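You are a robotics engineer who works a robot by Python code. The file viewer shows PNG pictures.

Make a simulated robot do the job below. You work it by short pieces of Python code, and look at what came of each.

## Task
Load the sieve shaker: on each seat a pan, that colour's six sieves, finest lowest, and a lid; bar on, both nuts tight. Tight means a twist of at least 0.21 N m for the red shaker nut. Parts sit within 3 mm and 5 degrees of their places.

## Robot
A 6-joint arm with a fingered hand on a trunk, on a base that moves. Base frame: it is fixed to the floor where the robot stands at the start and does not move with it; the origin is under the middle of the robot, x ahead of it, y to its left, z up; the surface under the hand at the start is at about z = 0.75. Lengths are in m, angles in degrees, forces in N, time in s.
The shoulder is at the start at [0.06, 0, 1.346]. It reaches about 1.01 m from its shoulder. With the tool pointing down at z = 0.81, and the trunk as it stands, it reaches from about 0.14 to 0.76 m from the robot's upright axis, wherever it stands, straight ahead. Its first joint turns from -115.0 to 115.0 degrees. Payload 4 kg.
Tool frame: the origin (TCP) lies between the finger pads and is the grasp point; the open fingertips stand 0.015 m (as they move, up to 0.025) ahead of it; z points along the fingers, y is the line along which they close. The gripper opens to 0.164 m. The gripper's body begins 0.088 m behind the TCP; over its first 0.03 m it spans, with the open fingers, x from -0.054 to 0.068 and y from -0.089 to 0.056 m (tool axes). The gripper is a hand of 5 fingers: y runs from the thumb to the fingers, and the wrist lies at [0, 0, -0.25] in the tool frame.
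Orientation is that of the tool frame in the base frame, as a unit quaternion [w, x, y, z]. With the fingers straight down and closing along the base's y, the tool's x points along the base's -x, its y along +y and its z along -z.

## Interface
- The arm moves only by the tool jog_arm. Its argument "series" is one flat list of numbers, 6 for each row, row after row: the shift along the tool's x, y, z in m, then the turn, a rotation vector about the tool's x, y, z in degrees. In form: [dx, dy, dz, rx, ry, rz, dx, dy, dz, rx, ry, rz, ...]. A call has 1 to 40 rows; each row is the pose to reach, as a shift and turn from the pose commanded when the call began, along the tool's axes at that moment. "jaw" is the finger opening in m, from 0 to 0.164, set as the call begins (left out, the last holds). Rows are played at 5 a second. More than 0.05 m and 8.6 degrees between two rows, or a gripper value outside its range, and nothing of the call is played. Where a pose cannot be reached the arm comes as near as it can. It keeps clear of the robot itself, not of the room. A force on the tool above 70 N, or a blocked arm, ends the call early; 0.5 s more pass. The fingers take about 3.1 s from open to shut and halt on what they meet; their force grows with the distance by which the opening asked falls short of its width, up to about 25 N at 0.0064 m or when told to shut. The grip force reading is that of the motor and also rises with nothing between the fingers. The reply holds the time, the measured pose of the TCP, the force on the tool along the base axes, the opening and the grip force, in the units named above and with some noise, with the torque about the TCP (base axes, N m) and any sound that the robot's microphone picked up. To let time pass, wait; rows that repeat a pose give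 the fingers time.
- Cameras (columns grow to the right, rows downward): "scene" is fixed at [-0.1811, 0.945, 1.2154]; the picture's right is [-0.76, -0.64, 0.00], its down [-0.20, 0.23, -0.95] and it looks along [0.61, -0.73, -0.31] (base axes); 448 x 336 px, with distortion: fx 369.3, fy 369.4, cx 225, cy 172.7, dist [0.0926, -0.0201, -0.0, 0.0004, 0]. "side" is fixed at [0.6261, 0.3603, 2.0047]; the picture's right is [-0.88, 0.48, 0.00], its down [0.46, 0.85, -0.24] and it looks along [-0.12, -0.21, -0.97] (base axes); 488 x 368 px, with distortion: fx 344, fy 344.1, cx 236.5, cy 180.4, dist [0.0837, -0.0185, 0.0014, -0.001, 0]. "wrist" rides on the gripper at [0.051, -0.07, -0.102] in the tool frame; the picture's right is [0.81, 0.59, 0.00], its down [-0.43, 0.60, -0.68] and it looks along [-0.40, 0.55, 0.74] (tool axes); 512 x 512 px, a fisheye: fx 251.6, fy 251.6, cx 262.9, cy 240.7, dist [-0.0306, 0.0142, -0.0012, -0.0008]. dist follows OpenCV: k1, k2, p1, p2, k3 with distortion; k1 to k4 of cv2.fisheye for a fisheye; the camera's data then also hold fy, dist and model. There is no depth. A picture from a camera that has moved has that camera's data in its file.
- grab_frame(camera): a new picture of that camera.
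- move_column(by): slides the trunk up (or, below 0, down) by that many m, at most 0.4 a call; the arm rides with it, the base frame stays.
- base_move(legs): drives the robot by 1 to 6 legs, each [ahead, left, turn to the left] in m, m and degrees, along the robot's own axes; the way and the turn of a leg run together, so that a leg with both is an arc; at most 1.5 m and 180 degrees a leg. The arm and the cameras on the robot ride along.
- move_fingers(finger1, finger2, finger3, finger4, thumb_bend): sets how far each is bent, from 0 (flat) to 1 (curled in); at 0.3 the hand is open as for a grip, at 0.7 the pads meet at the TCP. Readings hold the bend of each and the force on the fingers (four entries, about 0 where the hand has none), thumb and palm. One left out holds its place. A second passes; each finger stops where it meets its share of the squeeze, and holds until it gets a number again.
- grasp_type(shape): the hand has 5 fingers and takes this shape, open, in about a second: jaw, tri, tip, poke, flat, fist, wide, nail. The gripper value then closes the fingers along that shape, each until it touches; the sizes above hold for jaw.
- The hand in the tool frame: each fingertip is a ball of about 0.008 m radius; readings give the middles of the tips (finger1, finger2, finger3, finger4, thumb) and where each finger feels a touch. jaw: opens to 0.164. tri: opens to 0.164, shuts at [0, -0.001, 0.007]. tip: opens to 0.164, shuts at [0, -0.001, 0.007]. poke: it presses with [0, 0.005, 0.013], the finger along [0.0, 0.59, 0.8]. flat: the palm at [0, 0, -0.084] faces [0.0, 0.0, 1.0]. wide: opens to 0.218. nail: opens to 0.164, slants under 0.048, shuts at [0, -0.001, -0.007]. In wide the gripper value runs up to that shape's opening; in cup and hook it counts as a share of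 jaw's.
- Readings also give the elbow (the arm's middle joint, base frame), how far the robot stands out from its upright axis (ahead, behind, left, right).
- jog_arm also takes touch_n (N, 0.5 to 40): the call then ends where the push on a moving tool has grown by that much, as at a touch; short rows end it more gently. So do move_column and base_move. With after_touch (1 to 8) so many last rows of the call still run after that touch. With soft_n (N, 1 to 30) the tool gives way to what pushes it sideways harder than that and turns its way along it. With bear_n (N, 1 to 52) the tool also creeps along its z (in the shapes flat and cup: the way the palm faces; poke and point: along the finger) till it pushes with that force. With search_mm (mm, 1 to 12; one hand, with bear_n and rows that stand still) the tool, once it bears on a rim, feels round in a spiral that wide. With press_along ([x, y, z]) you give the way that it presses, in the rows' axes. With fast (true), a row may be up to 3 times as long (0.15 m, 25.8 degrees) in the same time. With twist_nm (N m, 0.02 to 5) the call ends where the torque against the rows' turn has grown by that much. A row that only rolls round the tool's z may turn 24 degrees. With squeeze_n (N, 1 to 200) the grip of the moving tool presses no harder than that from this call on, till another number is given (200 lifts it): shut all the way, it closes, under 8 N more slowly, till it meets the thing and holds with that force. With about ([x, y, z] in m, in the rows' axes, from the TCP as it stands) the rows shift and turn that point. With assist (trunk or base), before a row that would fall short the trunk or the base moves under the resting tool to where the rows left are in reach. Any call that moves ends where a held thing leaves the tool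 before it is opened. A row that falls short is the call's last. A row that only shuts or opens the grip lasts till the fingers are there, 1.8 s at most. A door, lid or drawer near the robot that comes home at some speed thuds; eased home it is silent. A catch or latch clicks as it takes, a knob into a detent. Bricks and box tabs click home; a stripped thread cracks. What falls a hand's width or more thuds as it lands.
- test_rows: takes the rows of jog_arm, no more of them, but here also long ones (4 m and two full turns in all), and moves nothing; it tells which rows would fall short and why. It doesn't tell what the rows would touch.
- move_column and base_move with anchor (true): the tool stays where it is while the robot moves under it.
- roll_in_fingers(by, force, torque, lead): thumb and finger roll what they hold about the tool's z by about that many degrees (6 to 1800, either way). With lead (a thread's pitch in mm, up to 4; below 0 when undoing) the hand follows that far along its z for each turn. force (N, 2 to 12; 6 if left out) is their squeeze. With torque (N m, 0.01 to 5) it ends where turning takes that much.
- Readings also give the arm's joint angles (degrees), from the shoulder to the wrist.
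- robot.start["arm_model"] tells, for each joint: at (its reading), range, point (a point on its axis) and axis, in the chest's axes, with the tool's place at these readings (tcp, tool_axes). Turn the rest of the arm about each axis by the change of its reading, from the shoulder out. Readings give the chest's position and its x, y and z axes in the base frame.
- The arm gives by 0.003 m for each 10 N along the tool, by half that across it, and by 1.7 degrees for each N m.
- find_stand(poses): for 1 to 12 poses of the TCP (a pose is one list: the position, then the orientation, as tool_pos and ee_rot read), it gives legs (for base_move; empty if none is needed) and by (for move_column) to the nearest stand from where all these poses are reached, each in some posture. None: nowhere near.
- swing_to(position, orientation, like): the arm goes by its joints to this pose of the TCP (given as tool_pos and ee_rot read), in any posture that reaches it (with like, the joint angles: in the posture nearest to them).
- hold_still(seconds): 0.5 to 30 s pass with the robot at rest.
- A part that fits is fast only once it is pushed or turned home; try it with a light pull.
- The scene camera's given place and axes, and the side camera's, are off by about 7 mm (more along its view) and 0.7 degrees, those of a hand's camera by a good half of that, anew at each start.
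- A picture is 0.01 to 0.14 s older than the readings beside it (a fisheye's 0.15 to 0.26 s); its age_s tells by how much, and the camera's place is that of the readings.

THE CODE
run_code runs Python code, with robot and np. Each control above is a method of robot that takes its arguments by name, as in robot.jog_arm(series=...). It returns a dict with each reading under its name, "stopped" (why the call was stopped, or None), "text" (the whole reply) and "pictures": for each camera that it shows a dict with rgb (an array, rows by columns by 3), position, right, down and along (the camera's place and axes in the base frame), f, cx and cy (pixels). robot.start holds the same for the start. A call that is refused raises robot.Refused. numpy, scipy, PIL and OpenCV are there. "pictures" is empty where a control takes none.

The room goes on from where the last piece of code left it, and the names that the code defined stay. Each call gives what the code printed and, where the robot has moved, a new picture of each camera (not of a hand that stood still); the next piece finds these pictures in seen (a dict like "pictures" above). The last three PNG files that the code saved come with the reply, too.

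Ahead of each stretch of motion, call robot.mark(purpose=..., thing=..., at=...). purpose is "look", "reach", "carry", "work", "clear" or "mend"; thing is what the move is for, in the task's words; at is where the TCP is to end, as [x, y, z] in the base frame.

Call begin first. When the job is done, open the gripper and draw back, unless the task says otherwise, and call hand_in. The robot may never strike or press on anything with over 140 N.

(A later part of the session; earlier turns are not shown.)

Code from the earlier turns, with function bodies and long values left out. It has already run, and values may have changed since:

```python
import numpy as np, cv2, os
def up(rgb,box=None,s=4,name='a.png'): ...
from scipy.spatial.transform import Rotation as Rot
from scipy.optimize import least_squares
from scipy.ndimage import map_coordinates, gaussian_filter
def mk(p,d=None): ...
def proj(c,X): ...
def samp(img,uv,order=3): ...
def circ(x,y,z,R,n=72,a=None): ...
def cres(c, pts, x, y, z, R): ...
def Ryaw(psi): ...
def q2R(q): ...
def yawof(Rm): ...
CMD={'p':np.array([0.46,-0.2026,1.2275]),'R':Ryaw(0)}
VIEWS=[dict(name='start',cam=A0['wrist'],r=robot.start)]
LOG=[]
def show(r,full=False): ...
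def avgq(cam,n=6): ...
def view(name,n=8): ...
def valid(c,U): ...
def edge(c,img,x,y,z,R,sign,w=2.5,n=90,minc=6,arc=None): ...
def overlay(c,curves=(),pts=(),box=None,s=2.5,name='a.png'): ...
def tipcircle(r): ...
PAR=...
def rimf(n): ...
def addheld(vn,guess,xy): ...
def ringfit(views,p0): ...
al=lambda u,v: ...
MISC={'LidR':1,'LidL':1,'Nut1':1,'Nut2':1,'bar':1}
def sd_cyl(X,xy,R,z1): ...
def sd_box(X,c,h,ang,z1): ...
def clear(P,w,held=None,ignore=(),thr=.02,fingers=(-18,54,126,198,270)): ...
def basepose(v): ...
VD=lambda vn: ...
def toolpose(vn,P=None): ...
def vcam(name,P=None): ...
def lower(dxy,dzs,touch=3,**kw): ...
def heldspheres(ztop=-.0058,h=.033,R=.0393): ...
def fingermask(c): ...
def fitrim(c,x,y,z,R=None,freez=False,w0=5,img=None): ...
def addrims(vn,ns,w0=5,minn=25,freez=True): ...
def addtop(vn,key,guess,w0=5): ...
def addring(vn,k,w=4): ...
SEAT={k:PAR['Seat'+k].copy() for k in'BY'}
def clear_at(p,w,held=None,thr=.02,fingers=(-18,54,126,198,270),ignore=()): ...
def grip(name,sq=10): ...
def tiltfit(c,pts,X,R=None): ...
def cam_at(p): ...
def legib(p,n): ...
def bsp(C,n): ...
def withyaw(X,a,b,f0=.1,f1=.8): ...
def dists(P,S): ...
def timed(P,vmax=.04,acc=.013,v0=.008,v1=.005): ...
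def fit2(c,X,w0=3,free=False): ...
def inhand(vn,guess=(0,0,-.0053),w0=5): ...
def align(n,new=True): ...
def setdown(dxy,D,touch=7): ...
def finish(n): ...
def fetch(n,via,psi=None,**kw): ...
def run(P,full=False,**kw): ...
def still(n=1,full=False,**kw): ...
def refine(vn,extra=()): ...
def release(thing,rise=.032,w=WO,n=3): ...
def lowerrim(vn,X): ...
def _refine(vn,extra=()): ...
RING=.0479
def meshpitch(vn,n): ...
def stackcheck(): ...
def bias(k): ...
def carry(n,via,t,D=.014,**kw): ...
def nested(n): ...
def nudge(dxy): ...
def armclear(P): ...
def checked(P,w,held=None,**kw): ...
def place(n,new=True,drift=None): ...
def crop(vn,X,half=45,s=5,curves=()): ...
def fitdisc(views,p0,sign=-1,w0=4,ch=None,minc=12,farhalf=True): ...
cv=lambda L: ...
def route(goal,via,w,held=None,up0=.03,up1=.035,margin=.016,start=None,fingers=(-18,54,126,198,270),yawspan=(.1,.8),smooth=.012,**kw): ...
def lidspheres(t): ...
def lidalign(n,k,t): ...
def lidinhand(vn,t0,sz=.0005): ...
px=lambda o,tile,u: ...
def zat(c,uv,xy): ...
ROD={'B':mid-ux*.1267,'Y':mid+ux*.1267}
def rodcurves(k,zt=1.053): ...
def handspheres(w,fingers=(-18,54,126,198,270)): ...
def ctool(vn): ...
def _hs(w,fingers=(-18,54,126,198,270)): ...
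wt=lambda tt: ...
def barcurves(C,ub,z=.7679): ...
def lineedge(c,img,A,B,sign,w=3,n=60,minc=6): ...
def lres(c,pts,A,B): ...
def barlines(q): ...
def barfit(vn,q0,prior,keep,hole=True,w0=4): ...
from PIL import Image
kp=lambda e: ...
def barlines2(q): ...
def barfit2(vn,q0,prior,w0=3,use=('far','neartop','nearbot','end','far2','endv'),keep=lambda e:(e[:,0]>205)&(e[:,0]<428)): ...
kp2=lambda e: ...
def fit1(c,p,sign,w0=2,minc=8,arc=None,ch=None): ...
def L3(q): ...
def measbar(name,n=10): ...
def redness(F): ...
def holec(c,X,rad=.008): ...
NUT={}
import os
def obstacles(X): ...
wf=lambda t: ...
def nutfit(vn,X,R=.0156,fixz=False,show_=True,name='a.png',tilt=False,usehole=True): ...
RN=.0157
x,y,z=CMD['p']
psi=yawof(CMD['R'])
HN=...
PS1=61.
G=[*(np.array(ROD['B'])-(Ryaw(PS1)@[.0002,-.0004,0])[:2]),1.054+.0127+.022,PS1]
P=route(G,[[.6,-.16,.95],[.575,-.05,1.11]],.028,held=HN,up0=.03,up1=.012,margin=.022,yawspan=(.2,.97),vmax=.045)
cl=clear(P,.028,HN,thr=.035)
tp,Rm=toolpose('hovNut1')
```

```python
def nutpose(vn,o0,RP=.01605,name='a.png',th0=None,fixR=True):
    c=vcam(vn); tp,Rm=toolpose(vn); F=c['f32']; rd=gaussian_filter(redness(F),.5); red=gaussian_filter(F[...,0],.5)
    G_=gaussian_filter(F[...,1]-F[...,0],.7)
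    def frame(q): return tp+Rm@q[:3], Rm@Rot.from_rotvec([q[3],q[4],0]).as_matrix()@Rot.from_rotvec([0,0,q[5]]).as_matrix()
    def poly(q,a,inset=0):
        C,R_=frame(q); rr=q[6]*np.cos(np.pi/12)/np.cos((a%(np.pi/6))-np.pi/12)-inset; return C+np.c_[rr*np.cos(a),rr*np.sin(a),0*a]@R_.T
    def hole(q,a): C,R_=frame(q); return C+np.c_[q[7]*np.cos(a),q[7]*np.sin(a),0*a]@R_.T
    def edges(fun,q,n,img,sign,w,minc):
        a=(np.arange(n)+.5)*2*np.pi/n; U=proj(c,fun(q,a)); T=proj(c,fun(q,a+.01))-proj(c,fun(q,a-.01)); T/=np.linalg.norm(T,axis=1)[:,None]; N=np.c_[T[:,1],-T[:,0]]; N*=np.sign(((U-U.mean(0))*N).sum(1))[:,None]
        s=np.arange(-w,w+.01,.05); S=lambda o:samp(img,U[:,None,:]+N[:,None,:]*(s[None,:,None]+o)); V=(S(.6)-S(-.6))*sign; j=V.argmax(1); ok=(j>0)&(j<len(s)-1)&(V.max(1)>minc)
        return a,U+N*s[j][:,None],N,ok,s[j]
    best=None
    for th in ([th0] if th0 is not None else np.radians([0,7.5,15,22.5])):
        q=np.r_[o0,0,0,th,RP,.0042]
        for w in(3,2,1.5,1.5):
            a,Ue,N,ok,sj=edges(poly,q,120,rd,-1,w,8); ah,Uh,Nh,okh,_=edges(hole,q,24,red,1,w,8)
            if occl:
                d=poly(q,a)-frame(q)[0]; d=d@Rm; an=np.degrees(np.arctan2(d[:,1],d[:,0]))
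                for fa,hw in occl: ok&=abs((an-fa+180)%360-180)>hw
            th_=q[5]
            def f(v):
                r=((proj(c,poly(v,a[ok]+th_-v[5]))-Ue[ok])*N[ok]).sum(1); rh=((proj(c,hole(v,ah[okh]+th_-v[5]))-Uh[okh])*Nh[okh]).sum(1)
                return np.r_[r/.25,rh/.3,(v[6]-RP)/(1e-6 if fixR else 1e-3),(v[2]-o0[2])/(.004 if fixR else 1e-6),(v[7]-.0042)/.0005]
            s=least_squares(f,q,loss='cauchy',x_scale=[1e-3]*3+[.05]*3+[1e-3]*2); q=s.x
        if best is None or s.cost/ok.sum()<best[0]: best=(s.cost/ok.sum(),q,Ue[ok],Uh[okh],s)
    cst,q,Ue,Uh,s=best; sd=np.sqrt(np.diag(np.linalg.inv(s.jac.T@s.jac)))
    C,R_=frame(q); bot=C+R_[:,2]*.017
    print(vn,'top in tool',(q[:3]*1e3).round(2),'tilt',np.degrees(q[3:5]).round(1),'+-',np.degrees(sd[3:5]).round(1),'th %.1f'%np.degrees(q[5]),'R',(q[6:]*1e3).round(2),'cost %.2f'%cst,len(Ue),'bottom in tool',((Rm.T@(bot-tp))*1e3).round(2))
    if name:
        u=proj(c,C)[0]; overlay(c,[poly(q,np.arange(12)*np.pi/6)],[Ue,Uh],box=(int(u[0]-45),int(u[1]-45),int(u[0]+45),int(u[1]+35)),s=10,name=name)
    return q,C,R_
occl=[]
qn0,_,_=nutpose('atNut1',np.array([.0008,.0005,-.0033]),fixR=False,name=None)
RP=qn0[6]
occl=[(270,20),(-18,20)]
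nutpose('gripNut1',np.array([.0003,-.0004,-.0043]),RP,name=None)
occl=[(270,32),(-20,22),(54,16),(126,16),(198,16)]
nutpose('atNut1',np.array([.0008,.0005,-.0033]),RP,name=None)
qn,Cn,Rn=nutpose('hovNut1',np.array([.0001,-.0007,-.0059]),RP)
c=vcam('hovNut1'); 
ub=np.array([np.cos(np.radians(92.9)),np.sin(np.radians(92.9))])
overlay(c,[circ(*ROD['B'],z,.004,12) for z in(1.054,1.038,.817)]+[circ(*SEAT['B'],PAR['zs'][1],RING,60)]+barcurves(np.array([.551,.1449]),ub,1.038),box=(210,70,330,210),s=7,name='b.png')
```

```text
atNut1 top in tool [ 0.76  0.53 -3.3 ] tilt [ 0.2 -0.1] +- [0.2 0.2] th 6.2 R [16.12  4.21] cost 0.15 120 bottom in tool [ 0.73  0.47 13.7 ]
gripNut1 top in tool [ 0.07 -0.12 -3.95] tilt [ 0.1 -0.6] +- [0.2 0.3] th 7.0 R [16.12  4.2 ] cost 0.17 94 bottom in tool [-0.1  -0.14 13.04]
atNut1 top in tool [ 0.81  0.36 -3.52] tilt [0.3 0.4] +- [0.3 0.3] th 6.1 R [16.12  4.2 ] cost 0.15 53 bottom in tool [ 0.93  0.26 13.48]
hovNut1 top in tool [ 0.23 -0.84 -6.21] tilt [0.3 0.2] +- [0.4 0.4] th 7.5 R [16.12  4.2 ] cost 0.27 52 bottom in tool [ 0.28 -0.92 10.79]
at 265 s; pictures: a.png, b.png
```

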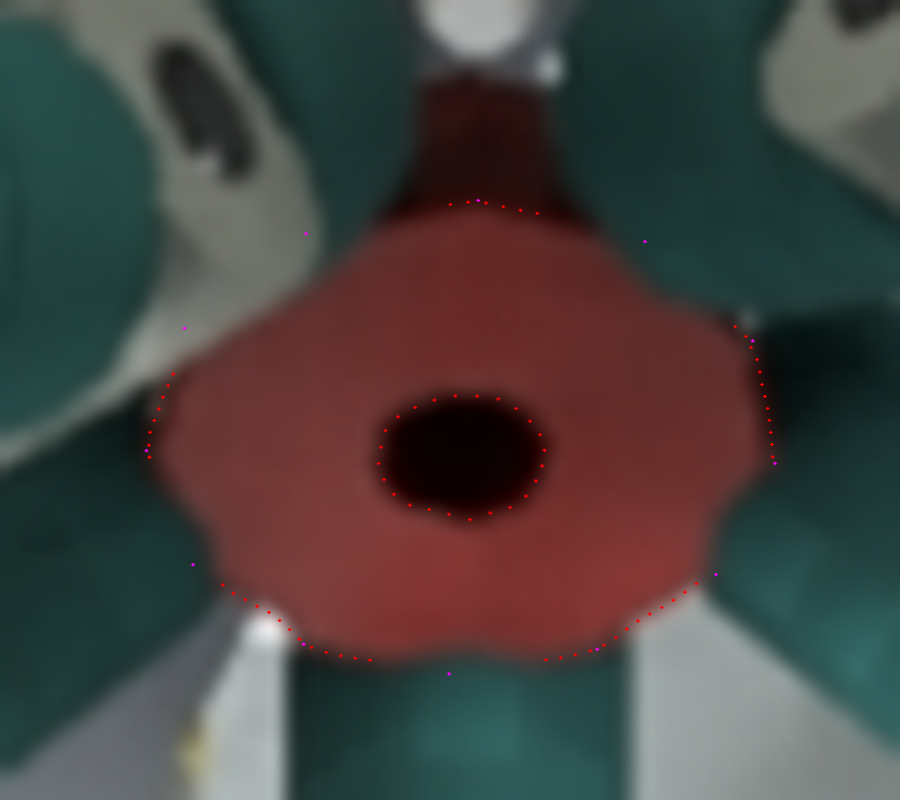

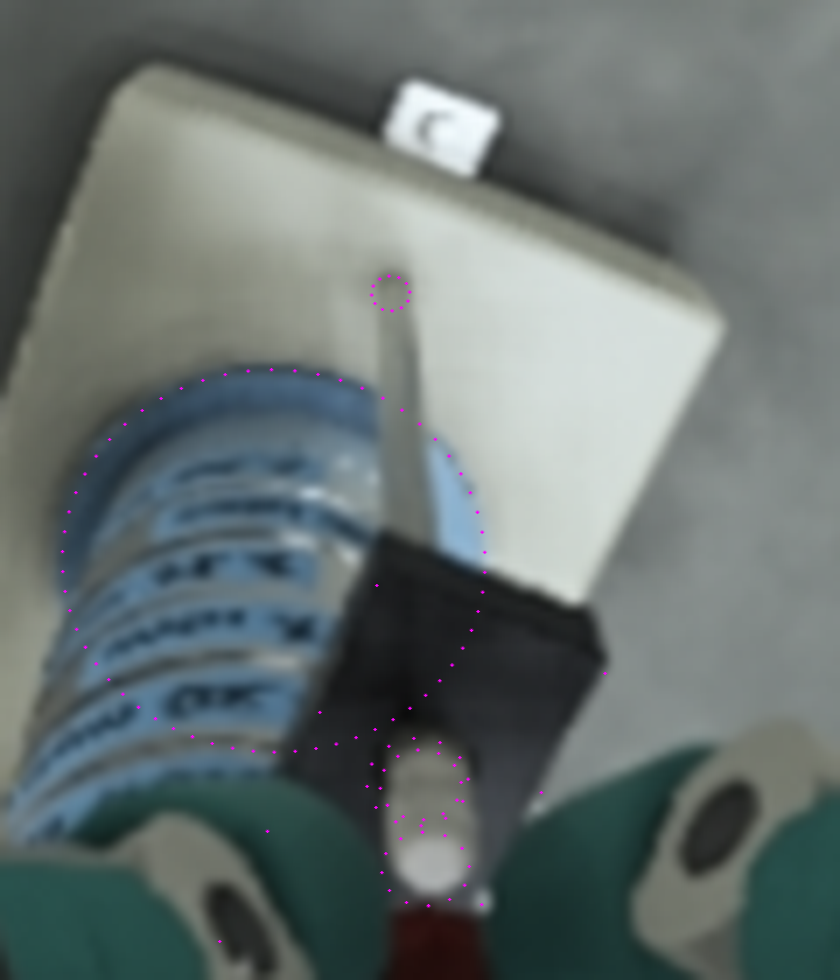

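```python
def rodtop(vn,k,zt=1.054,r0=.003):
    c=vcam(vn); p,n,res=fit1(c,[*ROD[k],zt,r0],-1,w0=2.5,minc=8); return p,n,res
print(rodtop('hovNut1','B'))
ims=[];L=[]
for v in VIEWS:
    vn=v['name']; c=vcam(vn)
    for k in'BY':
        X=np.r_[ROD[k],1.054]; u=proj(c,X)
        if valid(c,u).all() and (X-c['C'])@c['R'][:,2]>0 and c['C'][2]>1.09 and not fingermask(c)[int(u[0,1]),int(u[0,0])]:
            L.append((round(float(np.linalg.norm(X-c['C'])),3),vn,k))
L=sorted(L); print(L)
for d,vn,k in L[:20]:
    ims.append(crop(vn,np.r_[ROD[k],1.052],half=14,s=9,curves=[circ(*ROD[k],1.054,.003,12)]))
while len(ims)%5: ims.append(ims[0]*0)
Image.fromarray(np.vstack([np.hstack(ims[i:i+5]) for i in range(0,len(ims),5)])).save('a.png'); os.remove('/tmp/t.png')
```

```text
(array([0.5565, 0.0177, 1.054 , 0.0031]), 75, np.float64(0.11))
[(0.11, 'hovB_a', 'B'), (0.115, 'relB_a', 'B'), (0.116, 'setB_b', 'B'), (0.117, 'hovY_f', 'Y'), (0.123, 'hovB_b', 'B'), (0.126, 'setLidR', 'B'), (0.131, 'relB_b', 'B'), (0.133, 'setLidL', 'Y'), (0.134, 'setBar', 'Y'), (0.137, 'hovLidR', 'B'), (0.142, 'hovLidL', 'Y'), (0.146, 'relLidR', 'B'), (0.148, 'hovBar3', 'Y'), (0.154, 'hovBar2', 'Y'), (0.158, 'hovBar', 'Y'), (0.159, 'relBar', 'Y'), (0.162, 'hovNut1', 'B'), (0.205, 'setBar', 'B'), (0.208, 'setY_a', 'B'), (0.211, 'relY_f', 'B'), (0.215, 'hovBar3', 'B'), (0.215, 'hovY_a', 'B'), (0.215, 'setLidL', 'B'), (0.216, 'relY_a', 'B'), (0.218, 'hovBar2', 'B'), (0.221, 'hovLidL', 'B'), (0.222, 'relBar', 'B'), (0.223, 'hovBar', 'B'), (0.225, 'relLidL', 'B'), (0.227, 'relB_b', 'Y'), (0.231, 'hovLidR', 'Y'), (0.235, 'relLidR', 'Y'), (0.236, 'triopen', 'Y'), (0.319, 'afterbase', 'B'), (0.427, 'start', 'B'), (0.493, 'afterbase', 'Y'), (0.625, 'start', 'Y')]
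at 265 s; pictures: a.png
```

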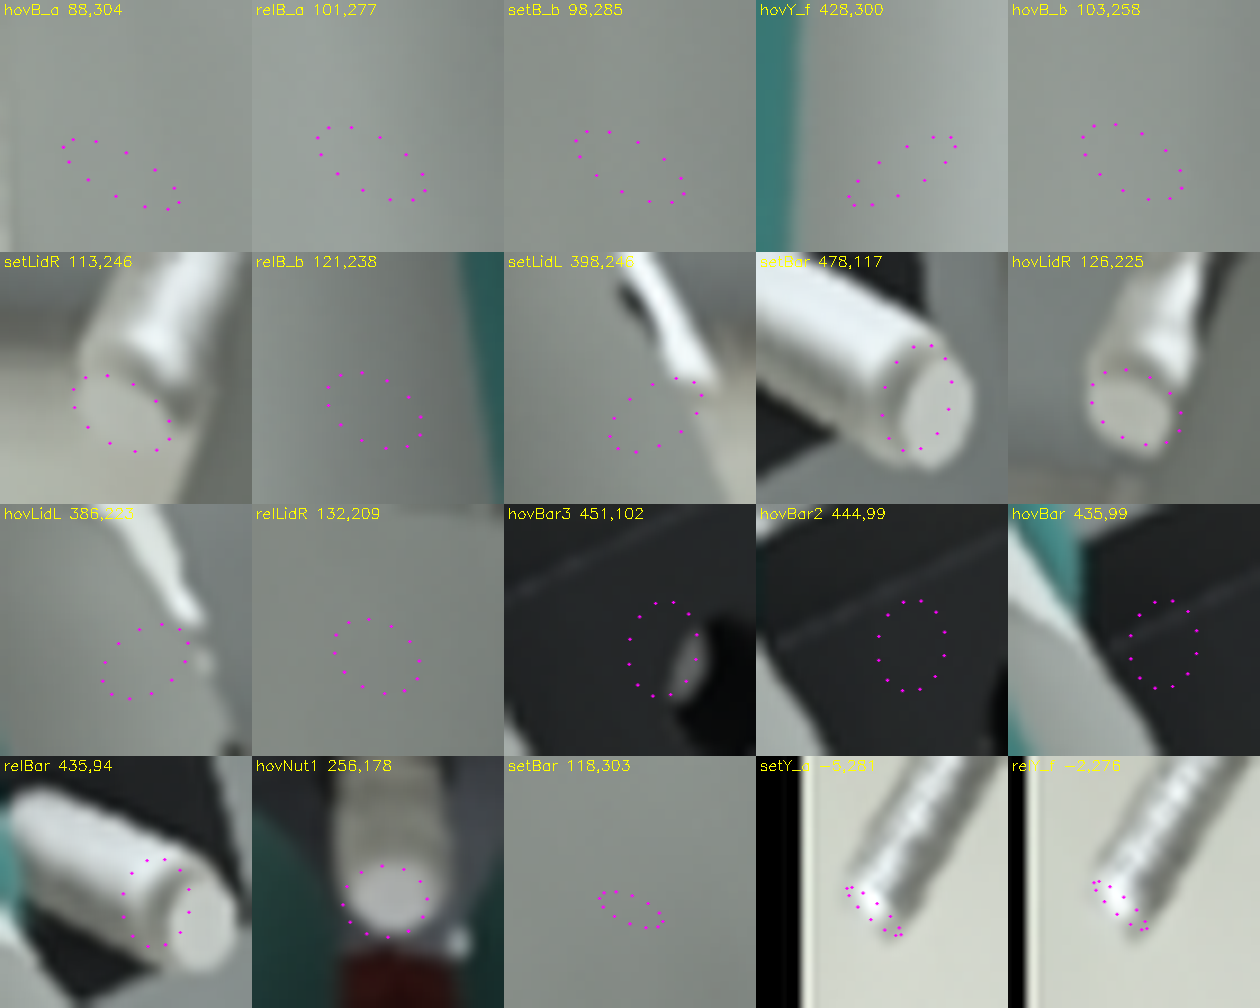

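```python
r=robot.hold_still(seconds=.5); show(r); F0=np.array(r['mean force']) if 'mean force' in r else None; print(r['text'][:260])
view('hovNut1b',12)
print(np.abs(VD('hovNut1b')['cam']['f32']-VD('hovNut1')['cam']['f32']).mean(), VD('hovNut1b')['cam'].get('age_s'))
qn,Cn,Rn=nutpose('hovNut1b',np.array([.0002,-.0008,-.0062]),RP,name=None)
for zt in(1.054,1.055,1.056): 
    p,n,res=rodtop('hovNut1b','B',zt); print(zt,p,'nut bottom-rod',((Cn+Rn[:,2]*.017-p[:3])*1e3).round(2))
print(toolpose('hovNut1b'),toolpose('hovNut1')[0])
for vn,k in(('setLidR','B'),('hovLidR','B'),('setBar','Y'),('relBar','Y')):
    print(vn,[rodtop(vn,k,zt)[0][:2].round(4).tolist() for zt in(1.054,1.055,1.056)],ROD[k])
```

```text
t 265.7 stop None p [0.5574, 0.0206, 1.0904] yaw 60.93 tilt [-0.02  0.26] F [0.5, 0.2, -1.0] M [0.02, -0.01, 0.03] w 0.0263 g 22.1
clock: 265.7
tool_pos: [0.5574, 0.0206, 1.0904]
ee_rot: [-0.002, -0.507, 0.862, 0.001]
contact_force: [0.5, 0.2, -1.0]
mean force: [0.28, 0.12, -0.08]
moment: [0.02, -0.01, 0.03]
width: 0.0263
finger_force: 22.1
shape: jaw
bend: [0.65, 0.65, 0.65, 0.64, 0.64]

2.8009024 0.154
hovNut1b top in tool [ 0.21 -0.82 -6.18] tilt [0.2 0.1] +- [0.4 0.4] th 7.5 R [16.12  4.21] cost 0.27 52 bottom in tool [ 0.25 -0.88 10.82]
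1.054 [0.5571 0.0183 1.054  0.0031] nut bottom-rod [ 0.99  0.93 24.59]
1.055 [0.5574 0.0177 1.055  0.0031] nut bottom-rod [ 0.7   1.47 23.59]
1.056 [0.5577 0.0172 1.056  0.003 ] nut bottom-rod [ 0.39  2.01 22.59]
(array([0.5575, 0.0198, 1.0894]), array([[-0.4846, -0.8747, -0.005 ],
       [-0.8747,  0.4846,  0.0004],
       [ 0.0021,  0.0045, -1.    ]])) [0.5575 0.0198 1.0894]
setLidR [[0.5569, 0.0185], [0.5557, 0.0193], [0.5545, 0.02]] [0.557  0.0184]
hovLidR [[0.5577, 0.0178], [0.5567, 0.0184], [0.5557, 0.019]] [0.557  0.0184]
setBar [[0.5435, 0.2707], [0.5447, 0.2722], [0.5439, 0.2711]] [0.544  0.2715]
relBar [[0.5448, 0.2728], [0.5443, 0.2721], [0.5437, 0.2715]] [0.544  0.2715]
at 266 s; pictures: scene, wrist, side
```

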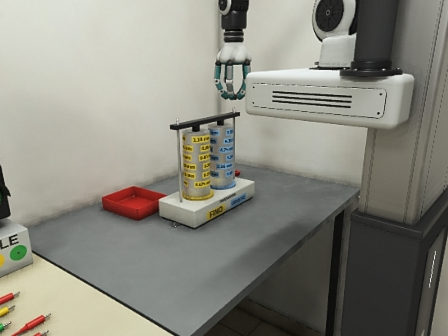

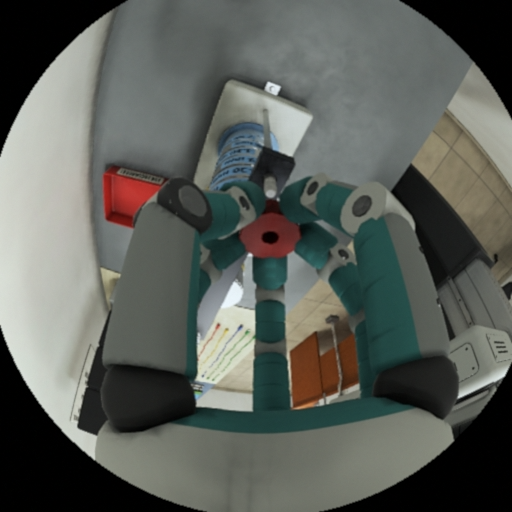

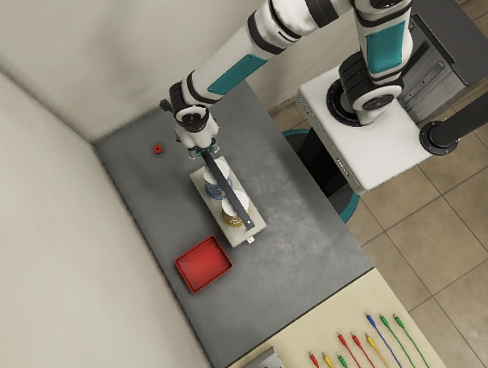

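```python
CMD['p']=toolpose('hovNut1b')[0].copy(); psi=yawof(CMD['R']); Z0=CMD['p'][2]
r=lower((-.0008,-.0010),[.005,.011,.017,.021,.023,.0245,.026,.0275,.029,.031,.033,.035,.037,.039],touch=4); CMD['R']=Ryaw(psi)
print(r['text'])
view('onNut1',10); up(VD('onNut1')['cam']['rgb'],box=(180,70,360,290),s=4.5,name='b.png')
qn,Cn,Rn=nutpose('onNut1',np.array([.0002,-.0008,-.0062]),RP,name=None); print(Cn,Cn+Rn[:,2]*.017)
SC=mk(avgq('scene',12),PAR['scene']); overlay(SC,[],box=(205,85,260,135),s=14,name='a.png')
```

```text
t 269.2 stop stopped in row 14: the force on the tool changed by as much as was asked; the commanded pose now lies on the row's line, as far along as the tool got p [0.556, 0.019, 1.0543] yaw 60.93 tilt [-0.02  0.26] F [-0.7, -0.1, -0.1] M [-0.02, -0.05, 0.0] w 0.0263 g 22.1
   off aim mm [-0.7  0.2  3.9]
   went [ -1.5  -0.8 -35.1]
clock: 269.2
tool_pos: [0.556, 0.019, 1.0543]
ee_rot: [-0.002, -0.507, 0.862, 0.001]
contact_force: [-0.7, -0.1, -0.1]
moment: [-0.02, -0.05, 0.0]
width: 0.0263
finger_force: 22.1
shape: jaw
bend: [0.65, 0.65, 0.65, 0.64, 0.64]
finger forces: [19.9, 20.3, 19.6, 21.0, 24.8, 0.0]
fingertips: [[0.0188, -0.0066, 0.0064], [0.0109, 0.0153, 0.0064], [-0.0128, 0.0146, 0.0062], [-0.0197, -0.0069, 0.0057], [-0.0002, -0.0196, 0.0059]]
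touch: [[0.0138, -0.0069, 0.0064], [0.0076, 0.0125, 0.0054], [-0.0084, 0.0125, 0.0054], [-0.0152, -0.0069, 0.0063], [-0.0005, -0.0168, 0.0056]]
joint angles: [17.2, 17.0, 0.0, 126.3, 0.0, 36.9, -168.2]
elbow: [0.2941, 0.0983, 1.6073]
joints allow a turn about the tool's z of: [340.0, 0.0]
trunk travel left (down, up): [-0.807, 0.183]
robot x, y, heading: [0.101, 0.1382, 0.0]
stands out: [0.518, 0.342, 0.308, 0.308]
chest position: [0.1022, 0.1381, 1.2775]
chest axes: [[1.0, 0.0001, -0.0009], [-0.0001, 1.0, -0.0005], [0.0009, 0.0005, 1.0]]
stopped in row 14: the force on the tool changed by as much as was asked; the commanded pose now lies on the row's line, as far along as the tool got
onNut1 top in tool [ 0.17 -0.84 -5.95] tilt [ 0.4 -0.2] +- [0.4 0.4] th 38.0 R [16.12  4.29] cost 0.35 51 bottom in tool [ 0.1  -0.96 11.04]
[0.5568 0.0174 1.06  ] [0.5569 0.0174 1.043 ]
at 269 s; pictures: scene, wrist, side, b.png, a.png
```

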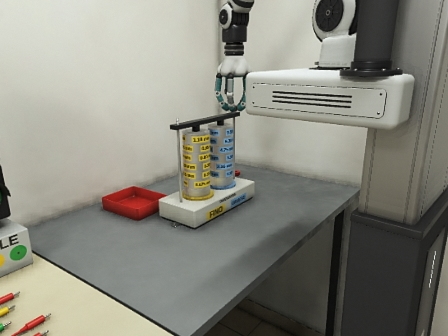

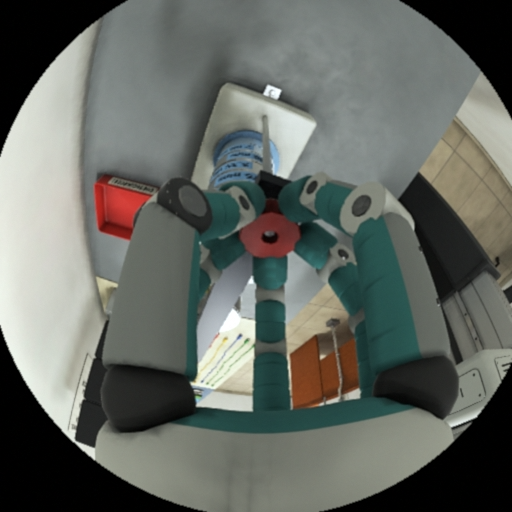

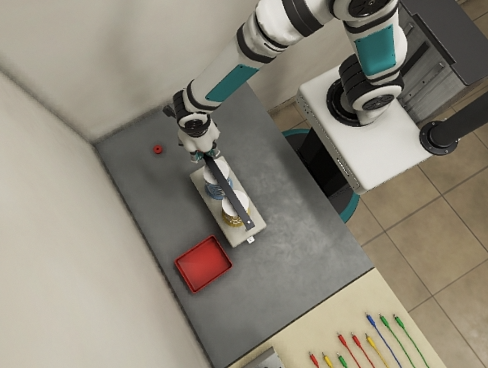

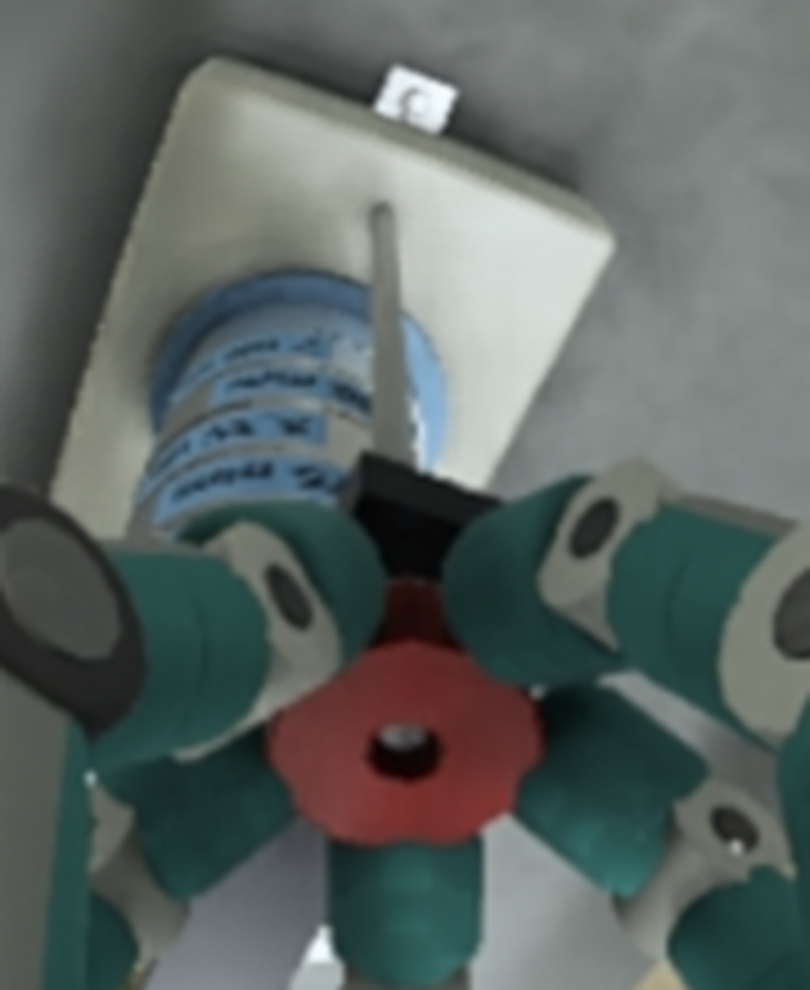

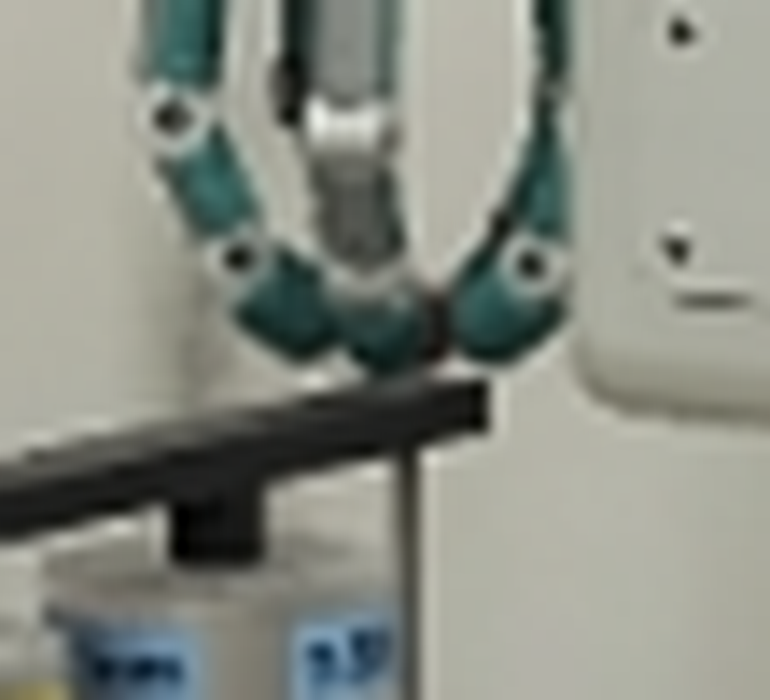

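```python
def turn(angs,about=None,**kw):
    ser=[]
    for a in angs: ser+=[0.,0.,0.,0.,0.,float(a)]
    if about is not None: kw['about']=[float(v) for v in about]
    p0=np.array(LOG[-1]['tool_pos']); j0=LOG[-1]['joint angles'][-1]
    r=robot.jog_arm(series=ser,**kw); show(r)
    T=r['text'].split('\n'); print('\n'.join(t for t in T if t.split(':')[0] not in('clock','tool_pos','ee_rot','contact_force','moment','width','finger_force','shape','bend','elbow','trunk travel left (down, up)','robot x, y, heading','stands out','chest position','chest axes')))
    print('   turned %.1f'%(r['joint angles'][-1]-j0),'moved',((np.array(r['tool_pos'])-p0)*1e3).round(1))
    CMD['p']=np.array(r['tool_pos']); CMD['R']=Ryaw(yawof(q2R(r['ee_rot']))); return r
def look(name,k='B'):
    view(name,10); q,C,R_=nutpose(name,np.array([.0002,-.0008,-.006]),RP,name=None); print('   nut top world',C.round(4))
    SC=mk(avgq('scene',12),PAR['scene']); overlay(SC,[],box=(160,95,255,145),s=11,name='a.png'); VD(name)['scene']=SC
    up(VD(name)['cam']['rgb'],box=(170,90,370,290),s=4,name='b.png'); return q,C
robot.mark(purpose='work',thing='first red nut',at=[float(ROD['B'][0]),float(ROD['B'][1]),1.049])
angs=np.cumsum([8,14]+[18]*9+[14,8]); print(angs)
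try: r=turn(angs,about=[0,-.0007,0],bear_n=4,twist_nm=.16)
except robot.Refused as e:
    print('refused',e); r=turn(angs,bear_n=4,twist_nm=.16)
look('t1')
```

```text
[  8  22  40  58  76  94 112 130 148 166 184 198 206]
t 272.6 stop None p [0.5584, 0.017, 1.0521] yaw -145.20 tilt [0.01 0.36] F [2.3, -0.4, 4.8] M [0.01, -0.04, 0.04] w 0.0263 g 21.8
finger forces: [20.7, 21.0, 19.3, 21.0, 25.1, 0.0]
fingertips: [[0.0188, -0.0066, 0.0064], [0.0109, 0.0153, 0.0064], [-0.0107, 0.0151, 0.0058], [-0.0204, -0.0057, 0.006], [-0.0002, -0.0196, 0.0059]]
touch: [[0.014, -0.0072, 0.0049], [0.0083, 0.0119, 0.0059], [-0.0076, 0.0117, 0.0062], [-0.0144, -0.0064, 0.0063], [0.0001, -0.016, 0.0061]]
joint angles: [17.2, 17.4, 0.0, 125.9, 0.0, 37.0, 38.0]
joints allow a turn about the tool's z of: [130.0, -210.0]
   turned 206.2 moved [ 2.4 -2.  -2.2]
t1 top in tool [ 0.09 -0.96 -6.05] tilt [0.1 0.7] +- [0.5 0.5] th 8.0 R [16.12  4.23] cost 0.34 49 bottom in tool [ 0.3  -0.99 10.95]
   nut top world [0.5578 0.0184 1.0583]
at 273 s; pictures: scene, wrist, side, a.png, b.png
```

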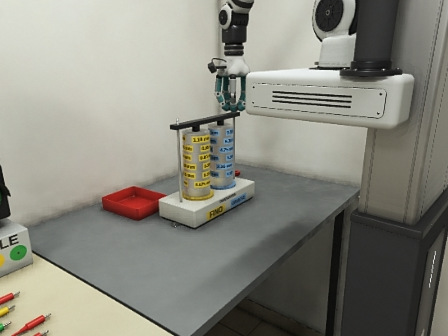

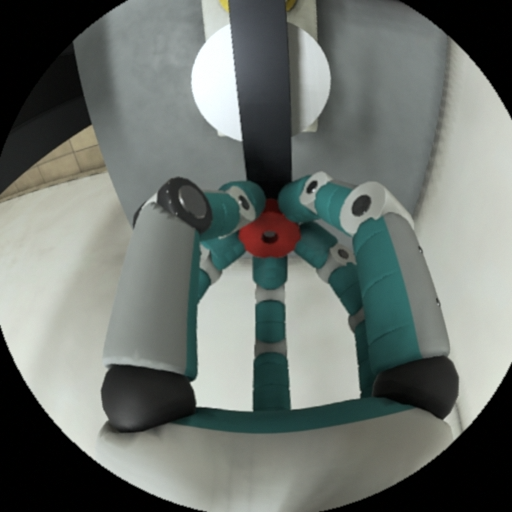

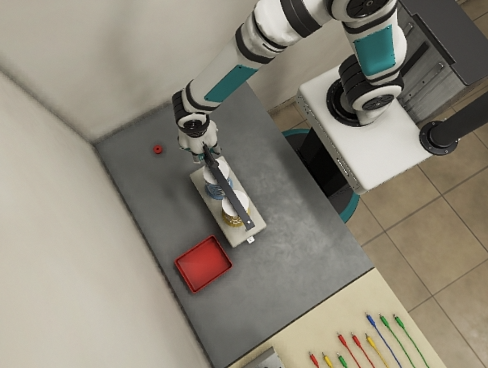

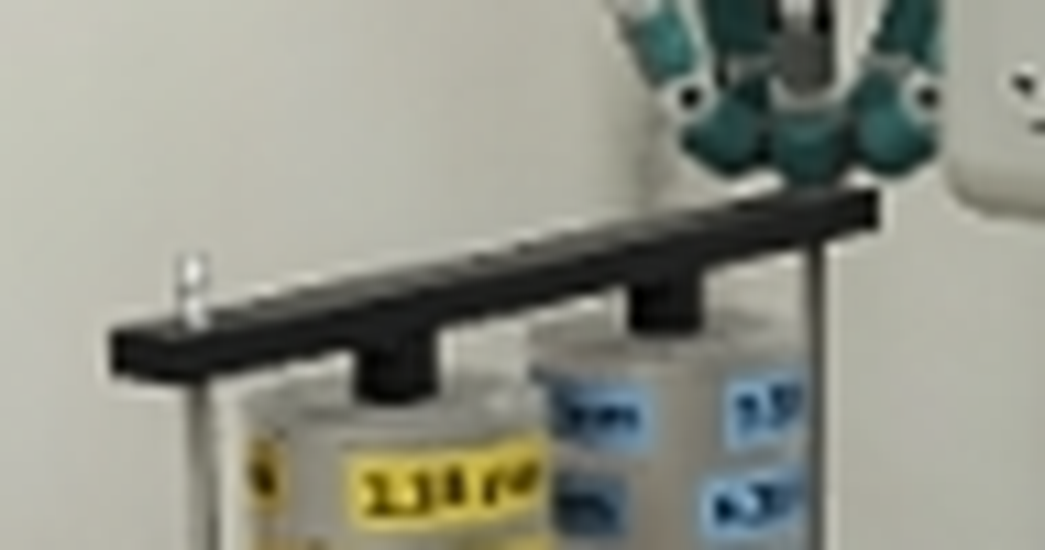

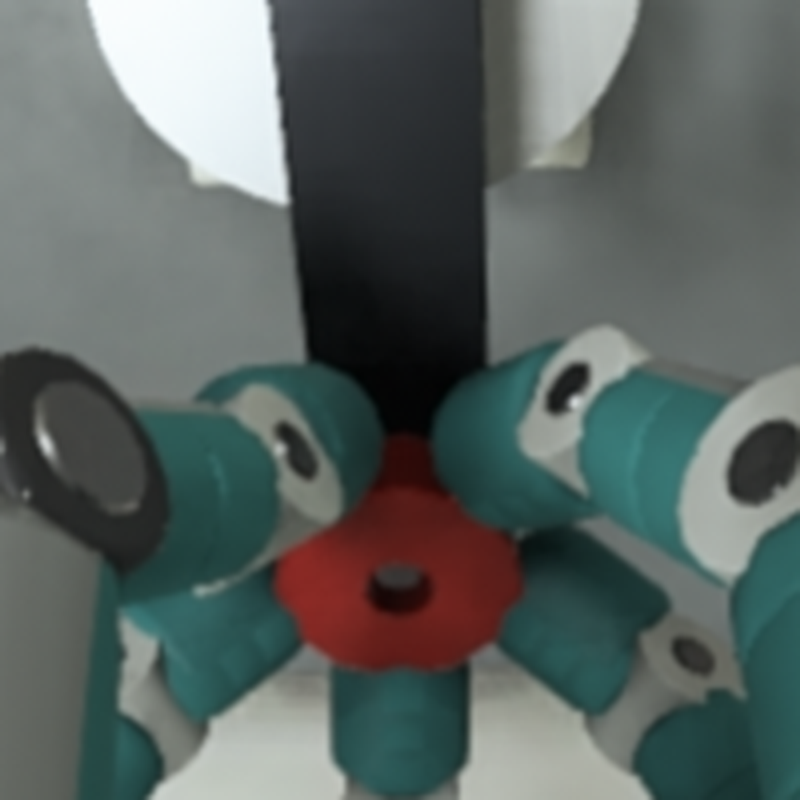

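```python
def roddepth(vn):
    c=vcam(vn); tp,Rm=toolpose(vn); q,C,R_=nutpose(vn,np.array([.0002,-.0008,-.006]),RP,name=None)
    a=c['C']-C; a-=R_[:,2]*(a@R_[:,2]); a/=np.linalg.norm(a); b=np.cross(R_[:,2],a)
    ds=np.arange(-.004,.0085,.0001); G=gaussian_filter(c['f32'][...,1],.3)
    pr=np.mean([samp(G,proj(c,C-a*.003+b*t+ds[:,None]*R_[:,2]),3) for t in(-.0007,0,.0007)],0)
    g=np.gradient(pr); j=g.argmax(); print('   rod top below nut top: %.2f mm'%(ds[j]*1e3),'contrast',pr.max()-pr.min()); return ds[j]
for vn in('onNut1','t1'): roddepth(vn)
Image.fromarray(np.hstack([np.array(Image.fromarray(VD(vn)['cam']['rgb']).crop((255,222,285,252)).resize((600,600),Image.BICUBIC)) for vn in('onNut1','t1')])).save('a.png')
```

```text
onNut1 top in tool [ 0.17 -0.84 -5.96] tilt [ 0.4 -0.3] +- [0.4 0.4] th 8.1 R [16.12  4.29] cost 0.35 51 bottom in tool [ 0.1  -0.97 11.04]
   rod top below nut top: 4.10 mm contrast 76.54779
t1 top in tool [ 0.09 -0.96 -6.05] tilt [0.1 0.7] +- [0.5 0.5] th 8.0 R [16.12  4.23] cost 0.34 49 bottom in tool [ 0.3  -0.99 10.95]
   rod top below nut top: 3.70 mm contrast 44.778305
at 273 s; pictures: a.png
```

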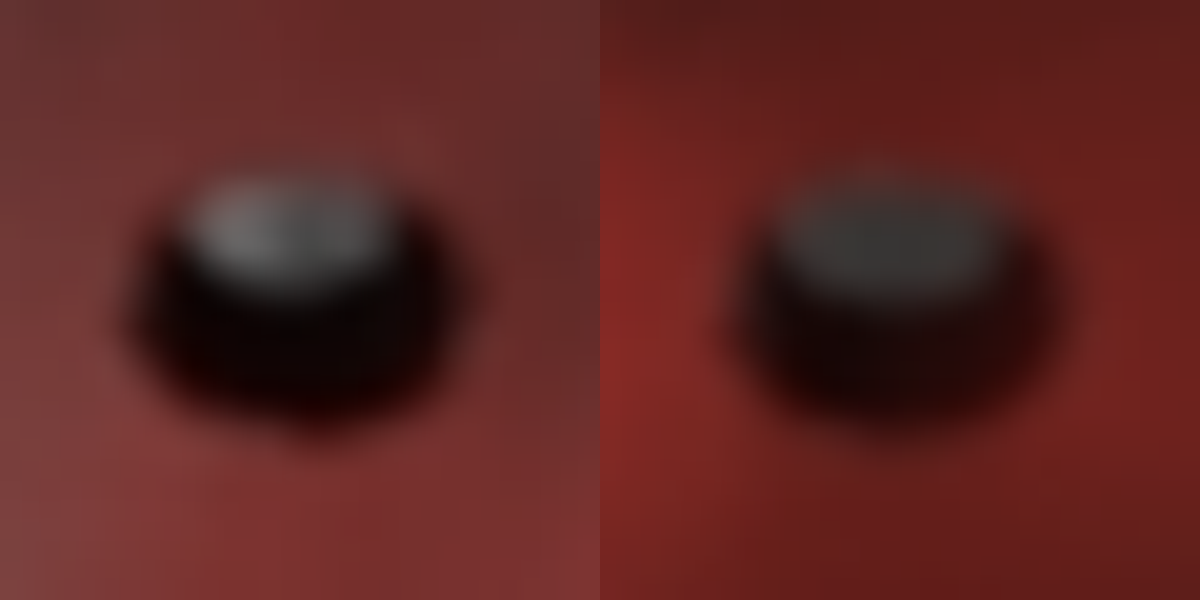

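```python
angs=np.cumsum([10,16,20,20,20,18,14,10]); print(angs)
r=turn(angs,about=[0,-.0006,0],bear_n=4,twist_nm=.16)
look('t2'); roddepth('t2')
```

```text
[ 10  26  46  66  86 104 118 128]
t 274.8 stop None p [0.556, 0.0161, 1.0525] yaw 86.76 tilt [ 0.08 -0.08] F [0.6, 0.5, 3.5] M [-0.01, -0.02, 0.04] w 0.0263 g 22.0
finger forces: [20.3, 19.9, 19.4, 22.3, 25.4, 0.1]
fingertips: [[0.0188, -0.0066, 0.0064], [0.0109, 0.0153, 0.0064], [-0.0122, 0.0162, 0.0057], [-0.0205, -0.0061, 0.0058], [-0.0002, -0.0196, 0.0059]]
touch: [[0.0148, -0.0072, 0.0068], [0.0083, 0.0116, 0.006], [-0.0077, 0.0121, 0.0058], [-0.0147, -0.0069, 0.0063], [0.0006, -0.0155, 0.0054]]
joint angles: [17.3, 17.0, 0.0, 126.5, 0.2, 36.5, 165.8]
joints allow a turn about the tool's z of: [0.0, -330.0]
   turned 127.8 moved [-2.4 -0.9  0.4]
t2 top in tool [ 0.4  -1.37 -6.51] tilt [0.5 0.3] +- [0.3 0.6] th 7.2 R [16.12  4.18] cost 0.36 52 bottom in tool [ 0.48 -1.51 10.49]
   nut top world [0.5579 0.0168 1.0586]
t2 top in tool [ 0.4  -1.37 -6.51] tilt [0.5 0.3] +- [0.3 0.6] th 7.2 R [16.12  4.18] cost 0.36 52 bottom in tool [ 0.48 -1.51 10.49]
   rod top below nut top: 2.90 mm contrast 44.314022
at 275 s; pictures: scene, wrist, side, a.png, b.png
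```

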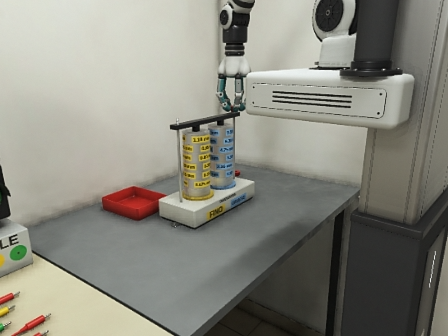

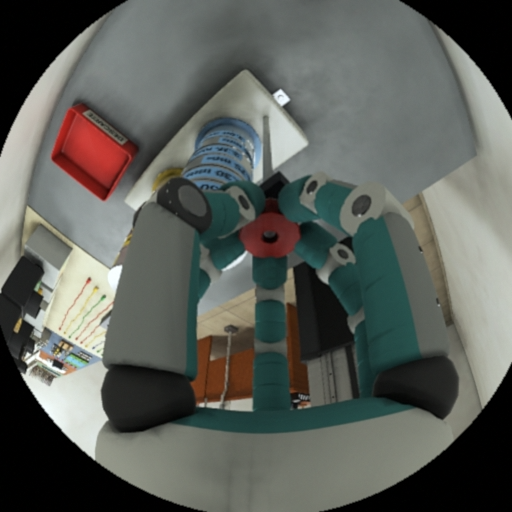

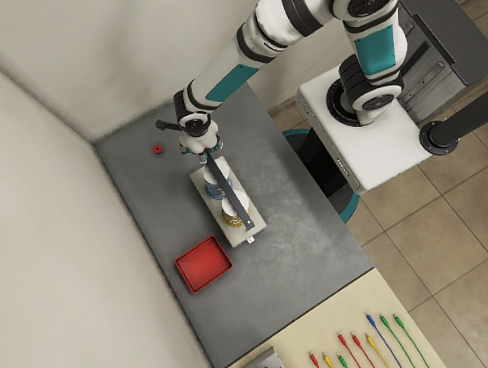

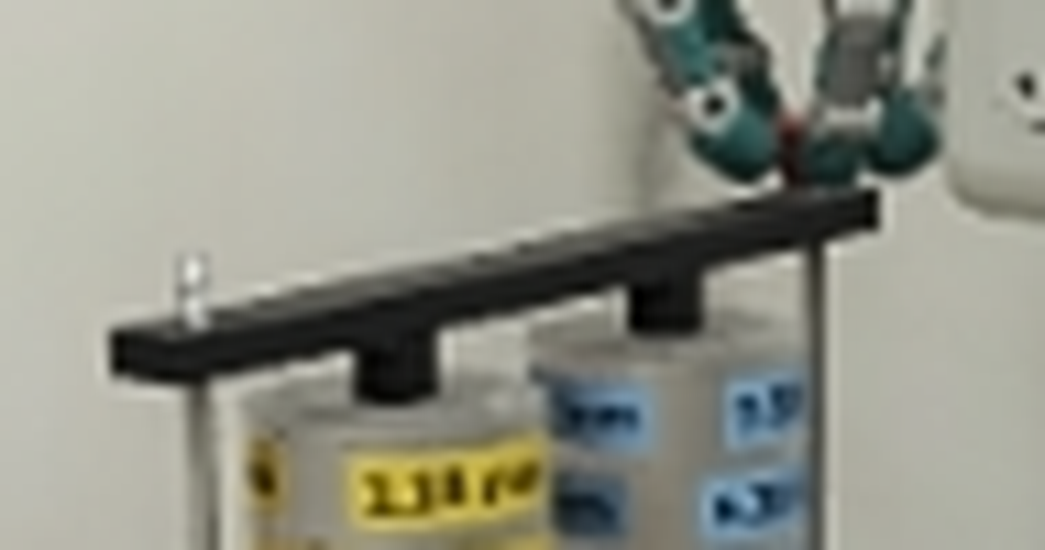

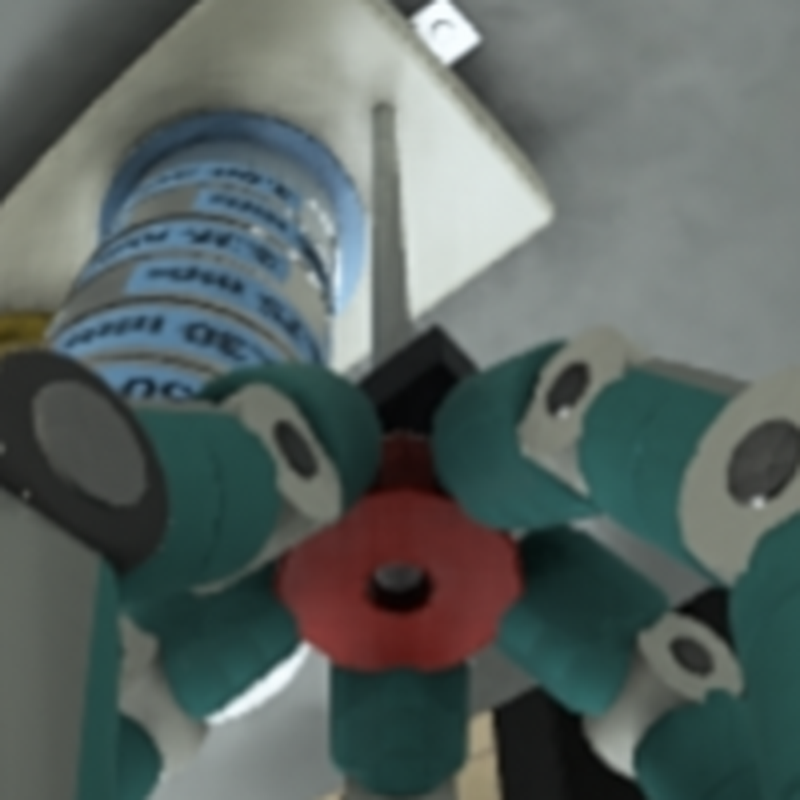

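```python
def windback(total,w=.044,dz=-.0008):
    inc=np.r_[10,19,np.full(int(np.ceil((total-56)/23.5)),1.),18,9]; inc[2:-2]=(total-56)/len(inc[2:-2])
    ser=[0.]*12
    for a in np.cumsum(inc): ser+=[0.,0.,0.,0.,0.,-float(a)]
    r=robot.jog_arm(series=ser,jaw=w,about=[0,-.0006,0]); show(r); print('   J',r['joint angles'][-1],r['finger forces'],r['text'].split('\n')[-1])
    CMD['p']=np.array(r['tool_pos']); CMD['R']=Ryaw(yawof(q2R(r['ee_rot']))); return r
r=windback(334)
occl0=list(occl); occl=[]
look('b1'); roddepth('b1'); occl=occl0
```

```text
t 280.0 stop None p [0.5564, 0.017, 1.0509] yaw 61.59 tilt [0.02 0.41] F [-0.3, 0.0, -0.4] M [-0.02, -0.04, -0.02] w 0.0449 g 0.0
   J -168.3 [0.0, 0.0, 0.1, 0.1, 0.1, 0.0] chest axes: [[1.0, 0.0, -0.0011], [0.0, 1.0, -0.0004], [0.0011, 0.0004, 1.0]]
b1 top in tool [ 0.18 -0.34 -6.35] tilt [-0.2 -0.9] +- [0.2 0.2] th 10.5 R [16.12  4.32] cost 0.27 120 bottom in tool [-0.1  -0.27 10.65]
   nut top world [0.5567 0.0178 1.0573]
b1 top in tool [ 0.18 -0.34 -6.35] tilt [-0.2 -0.9] +- [0.2 0.2] th 10.5 R [16.12  4.32] cost 0.27 120 bottom in tool [-0.1  -0.27 10.65]
   rod top below nut top: 3.30 mm contrast 91.69581
at 280 s; pictures: scene, wrist, side, a.png, b.png
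```

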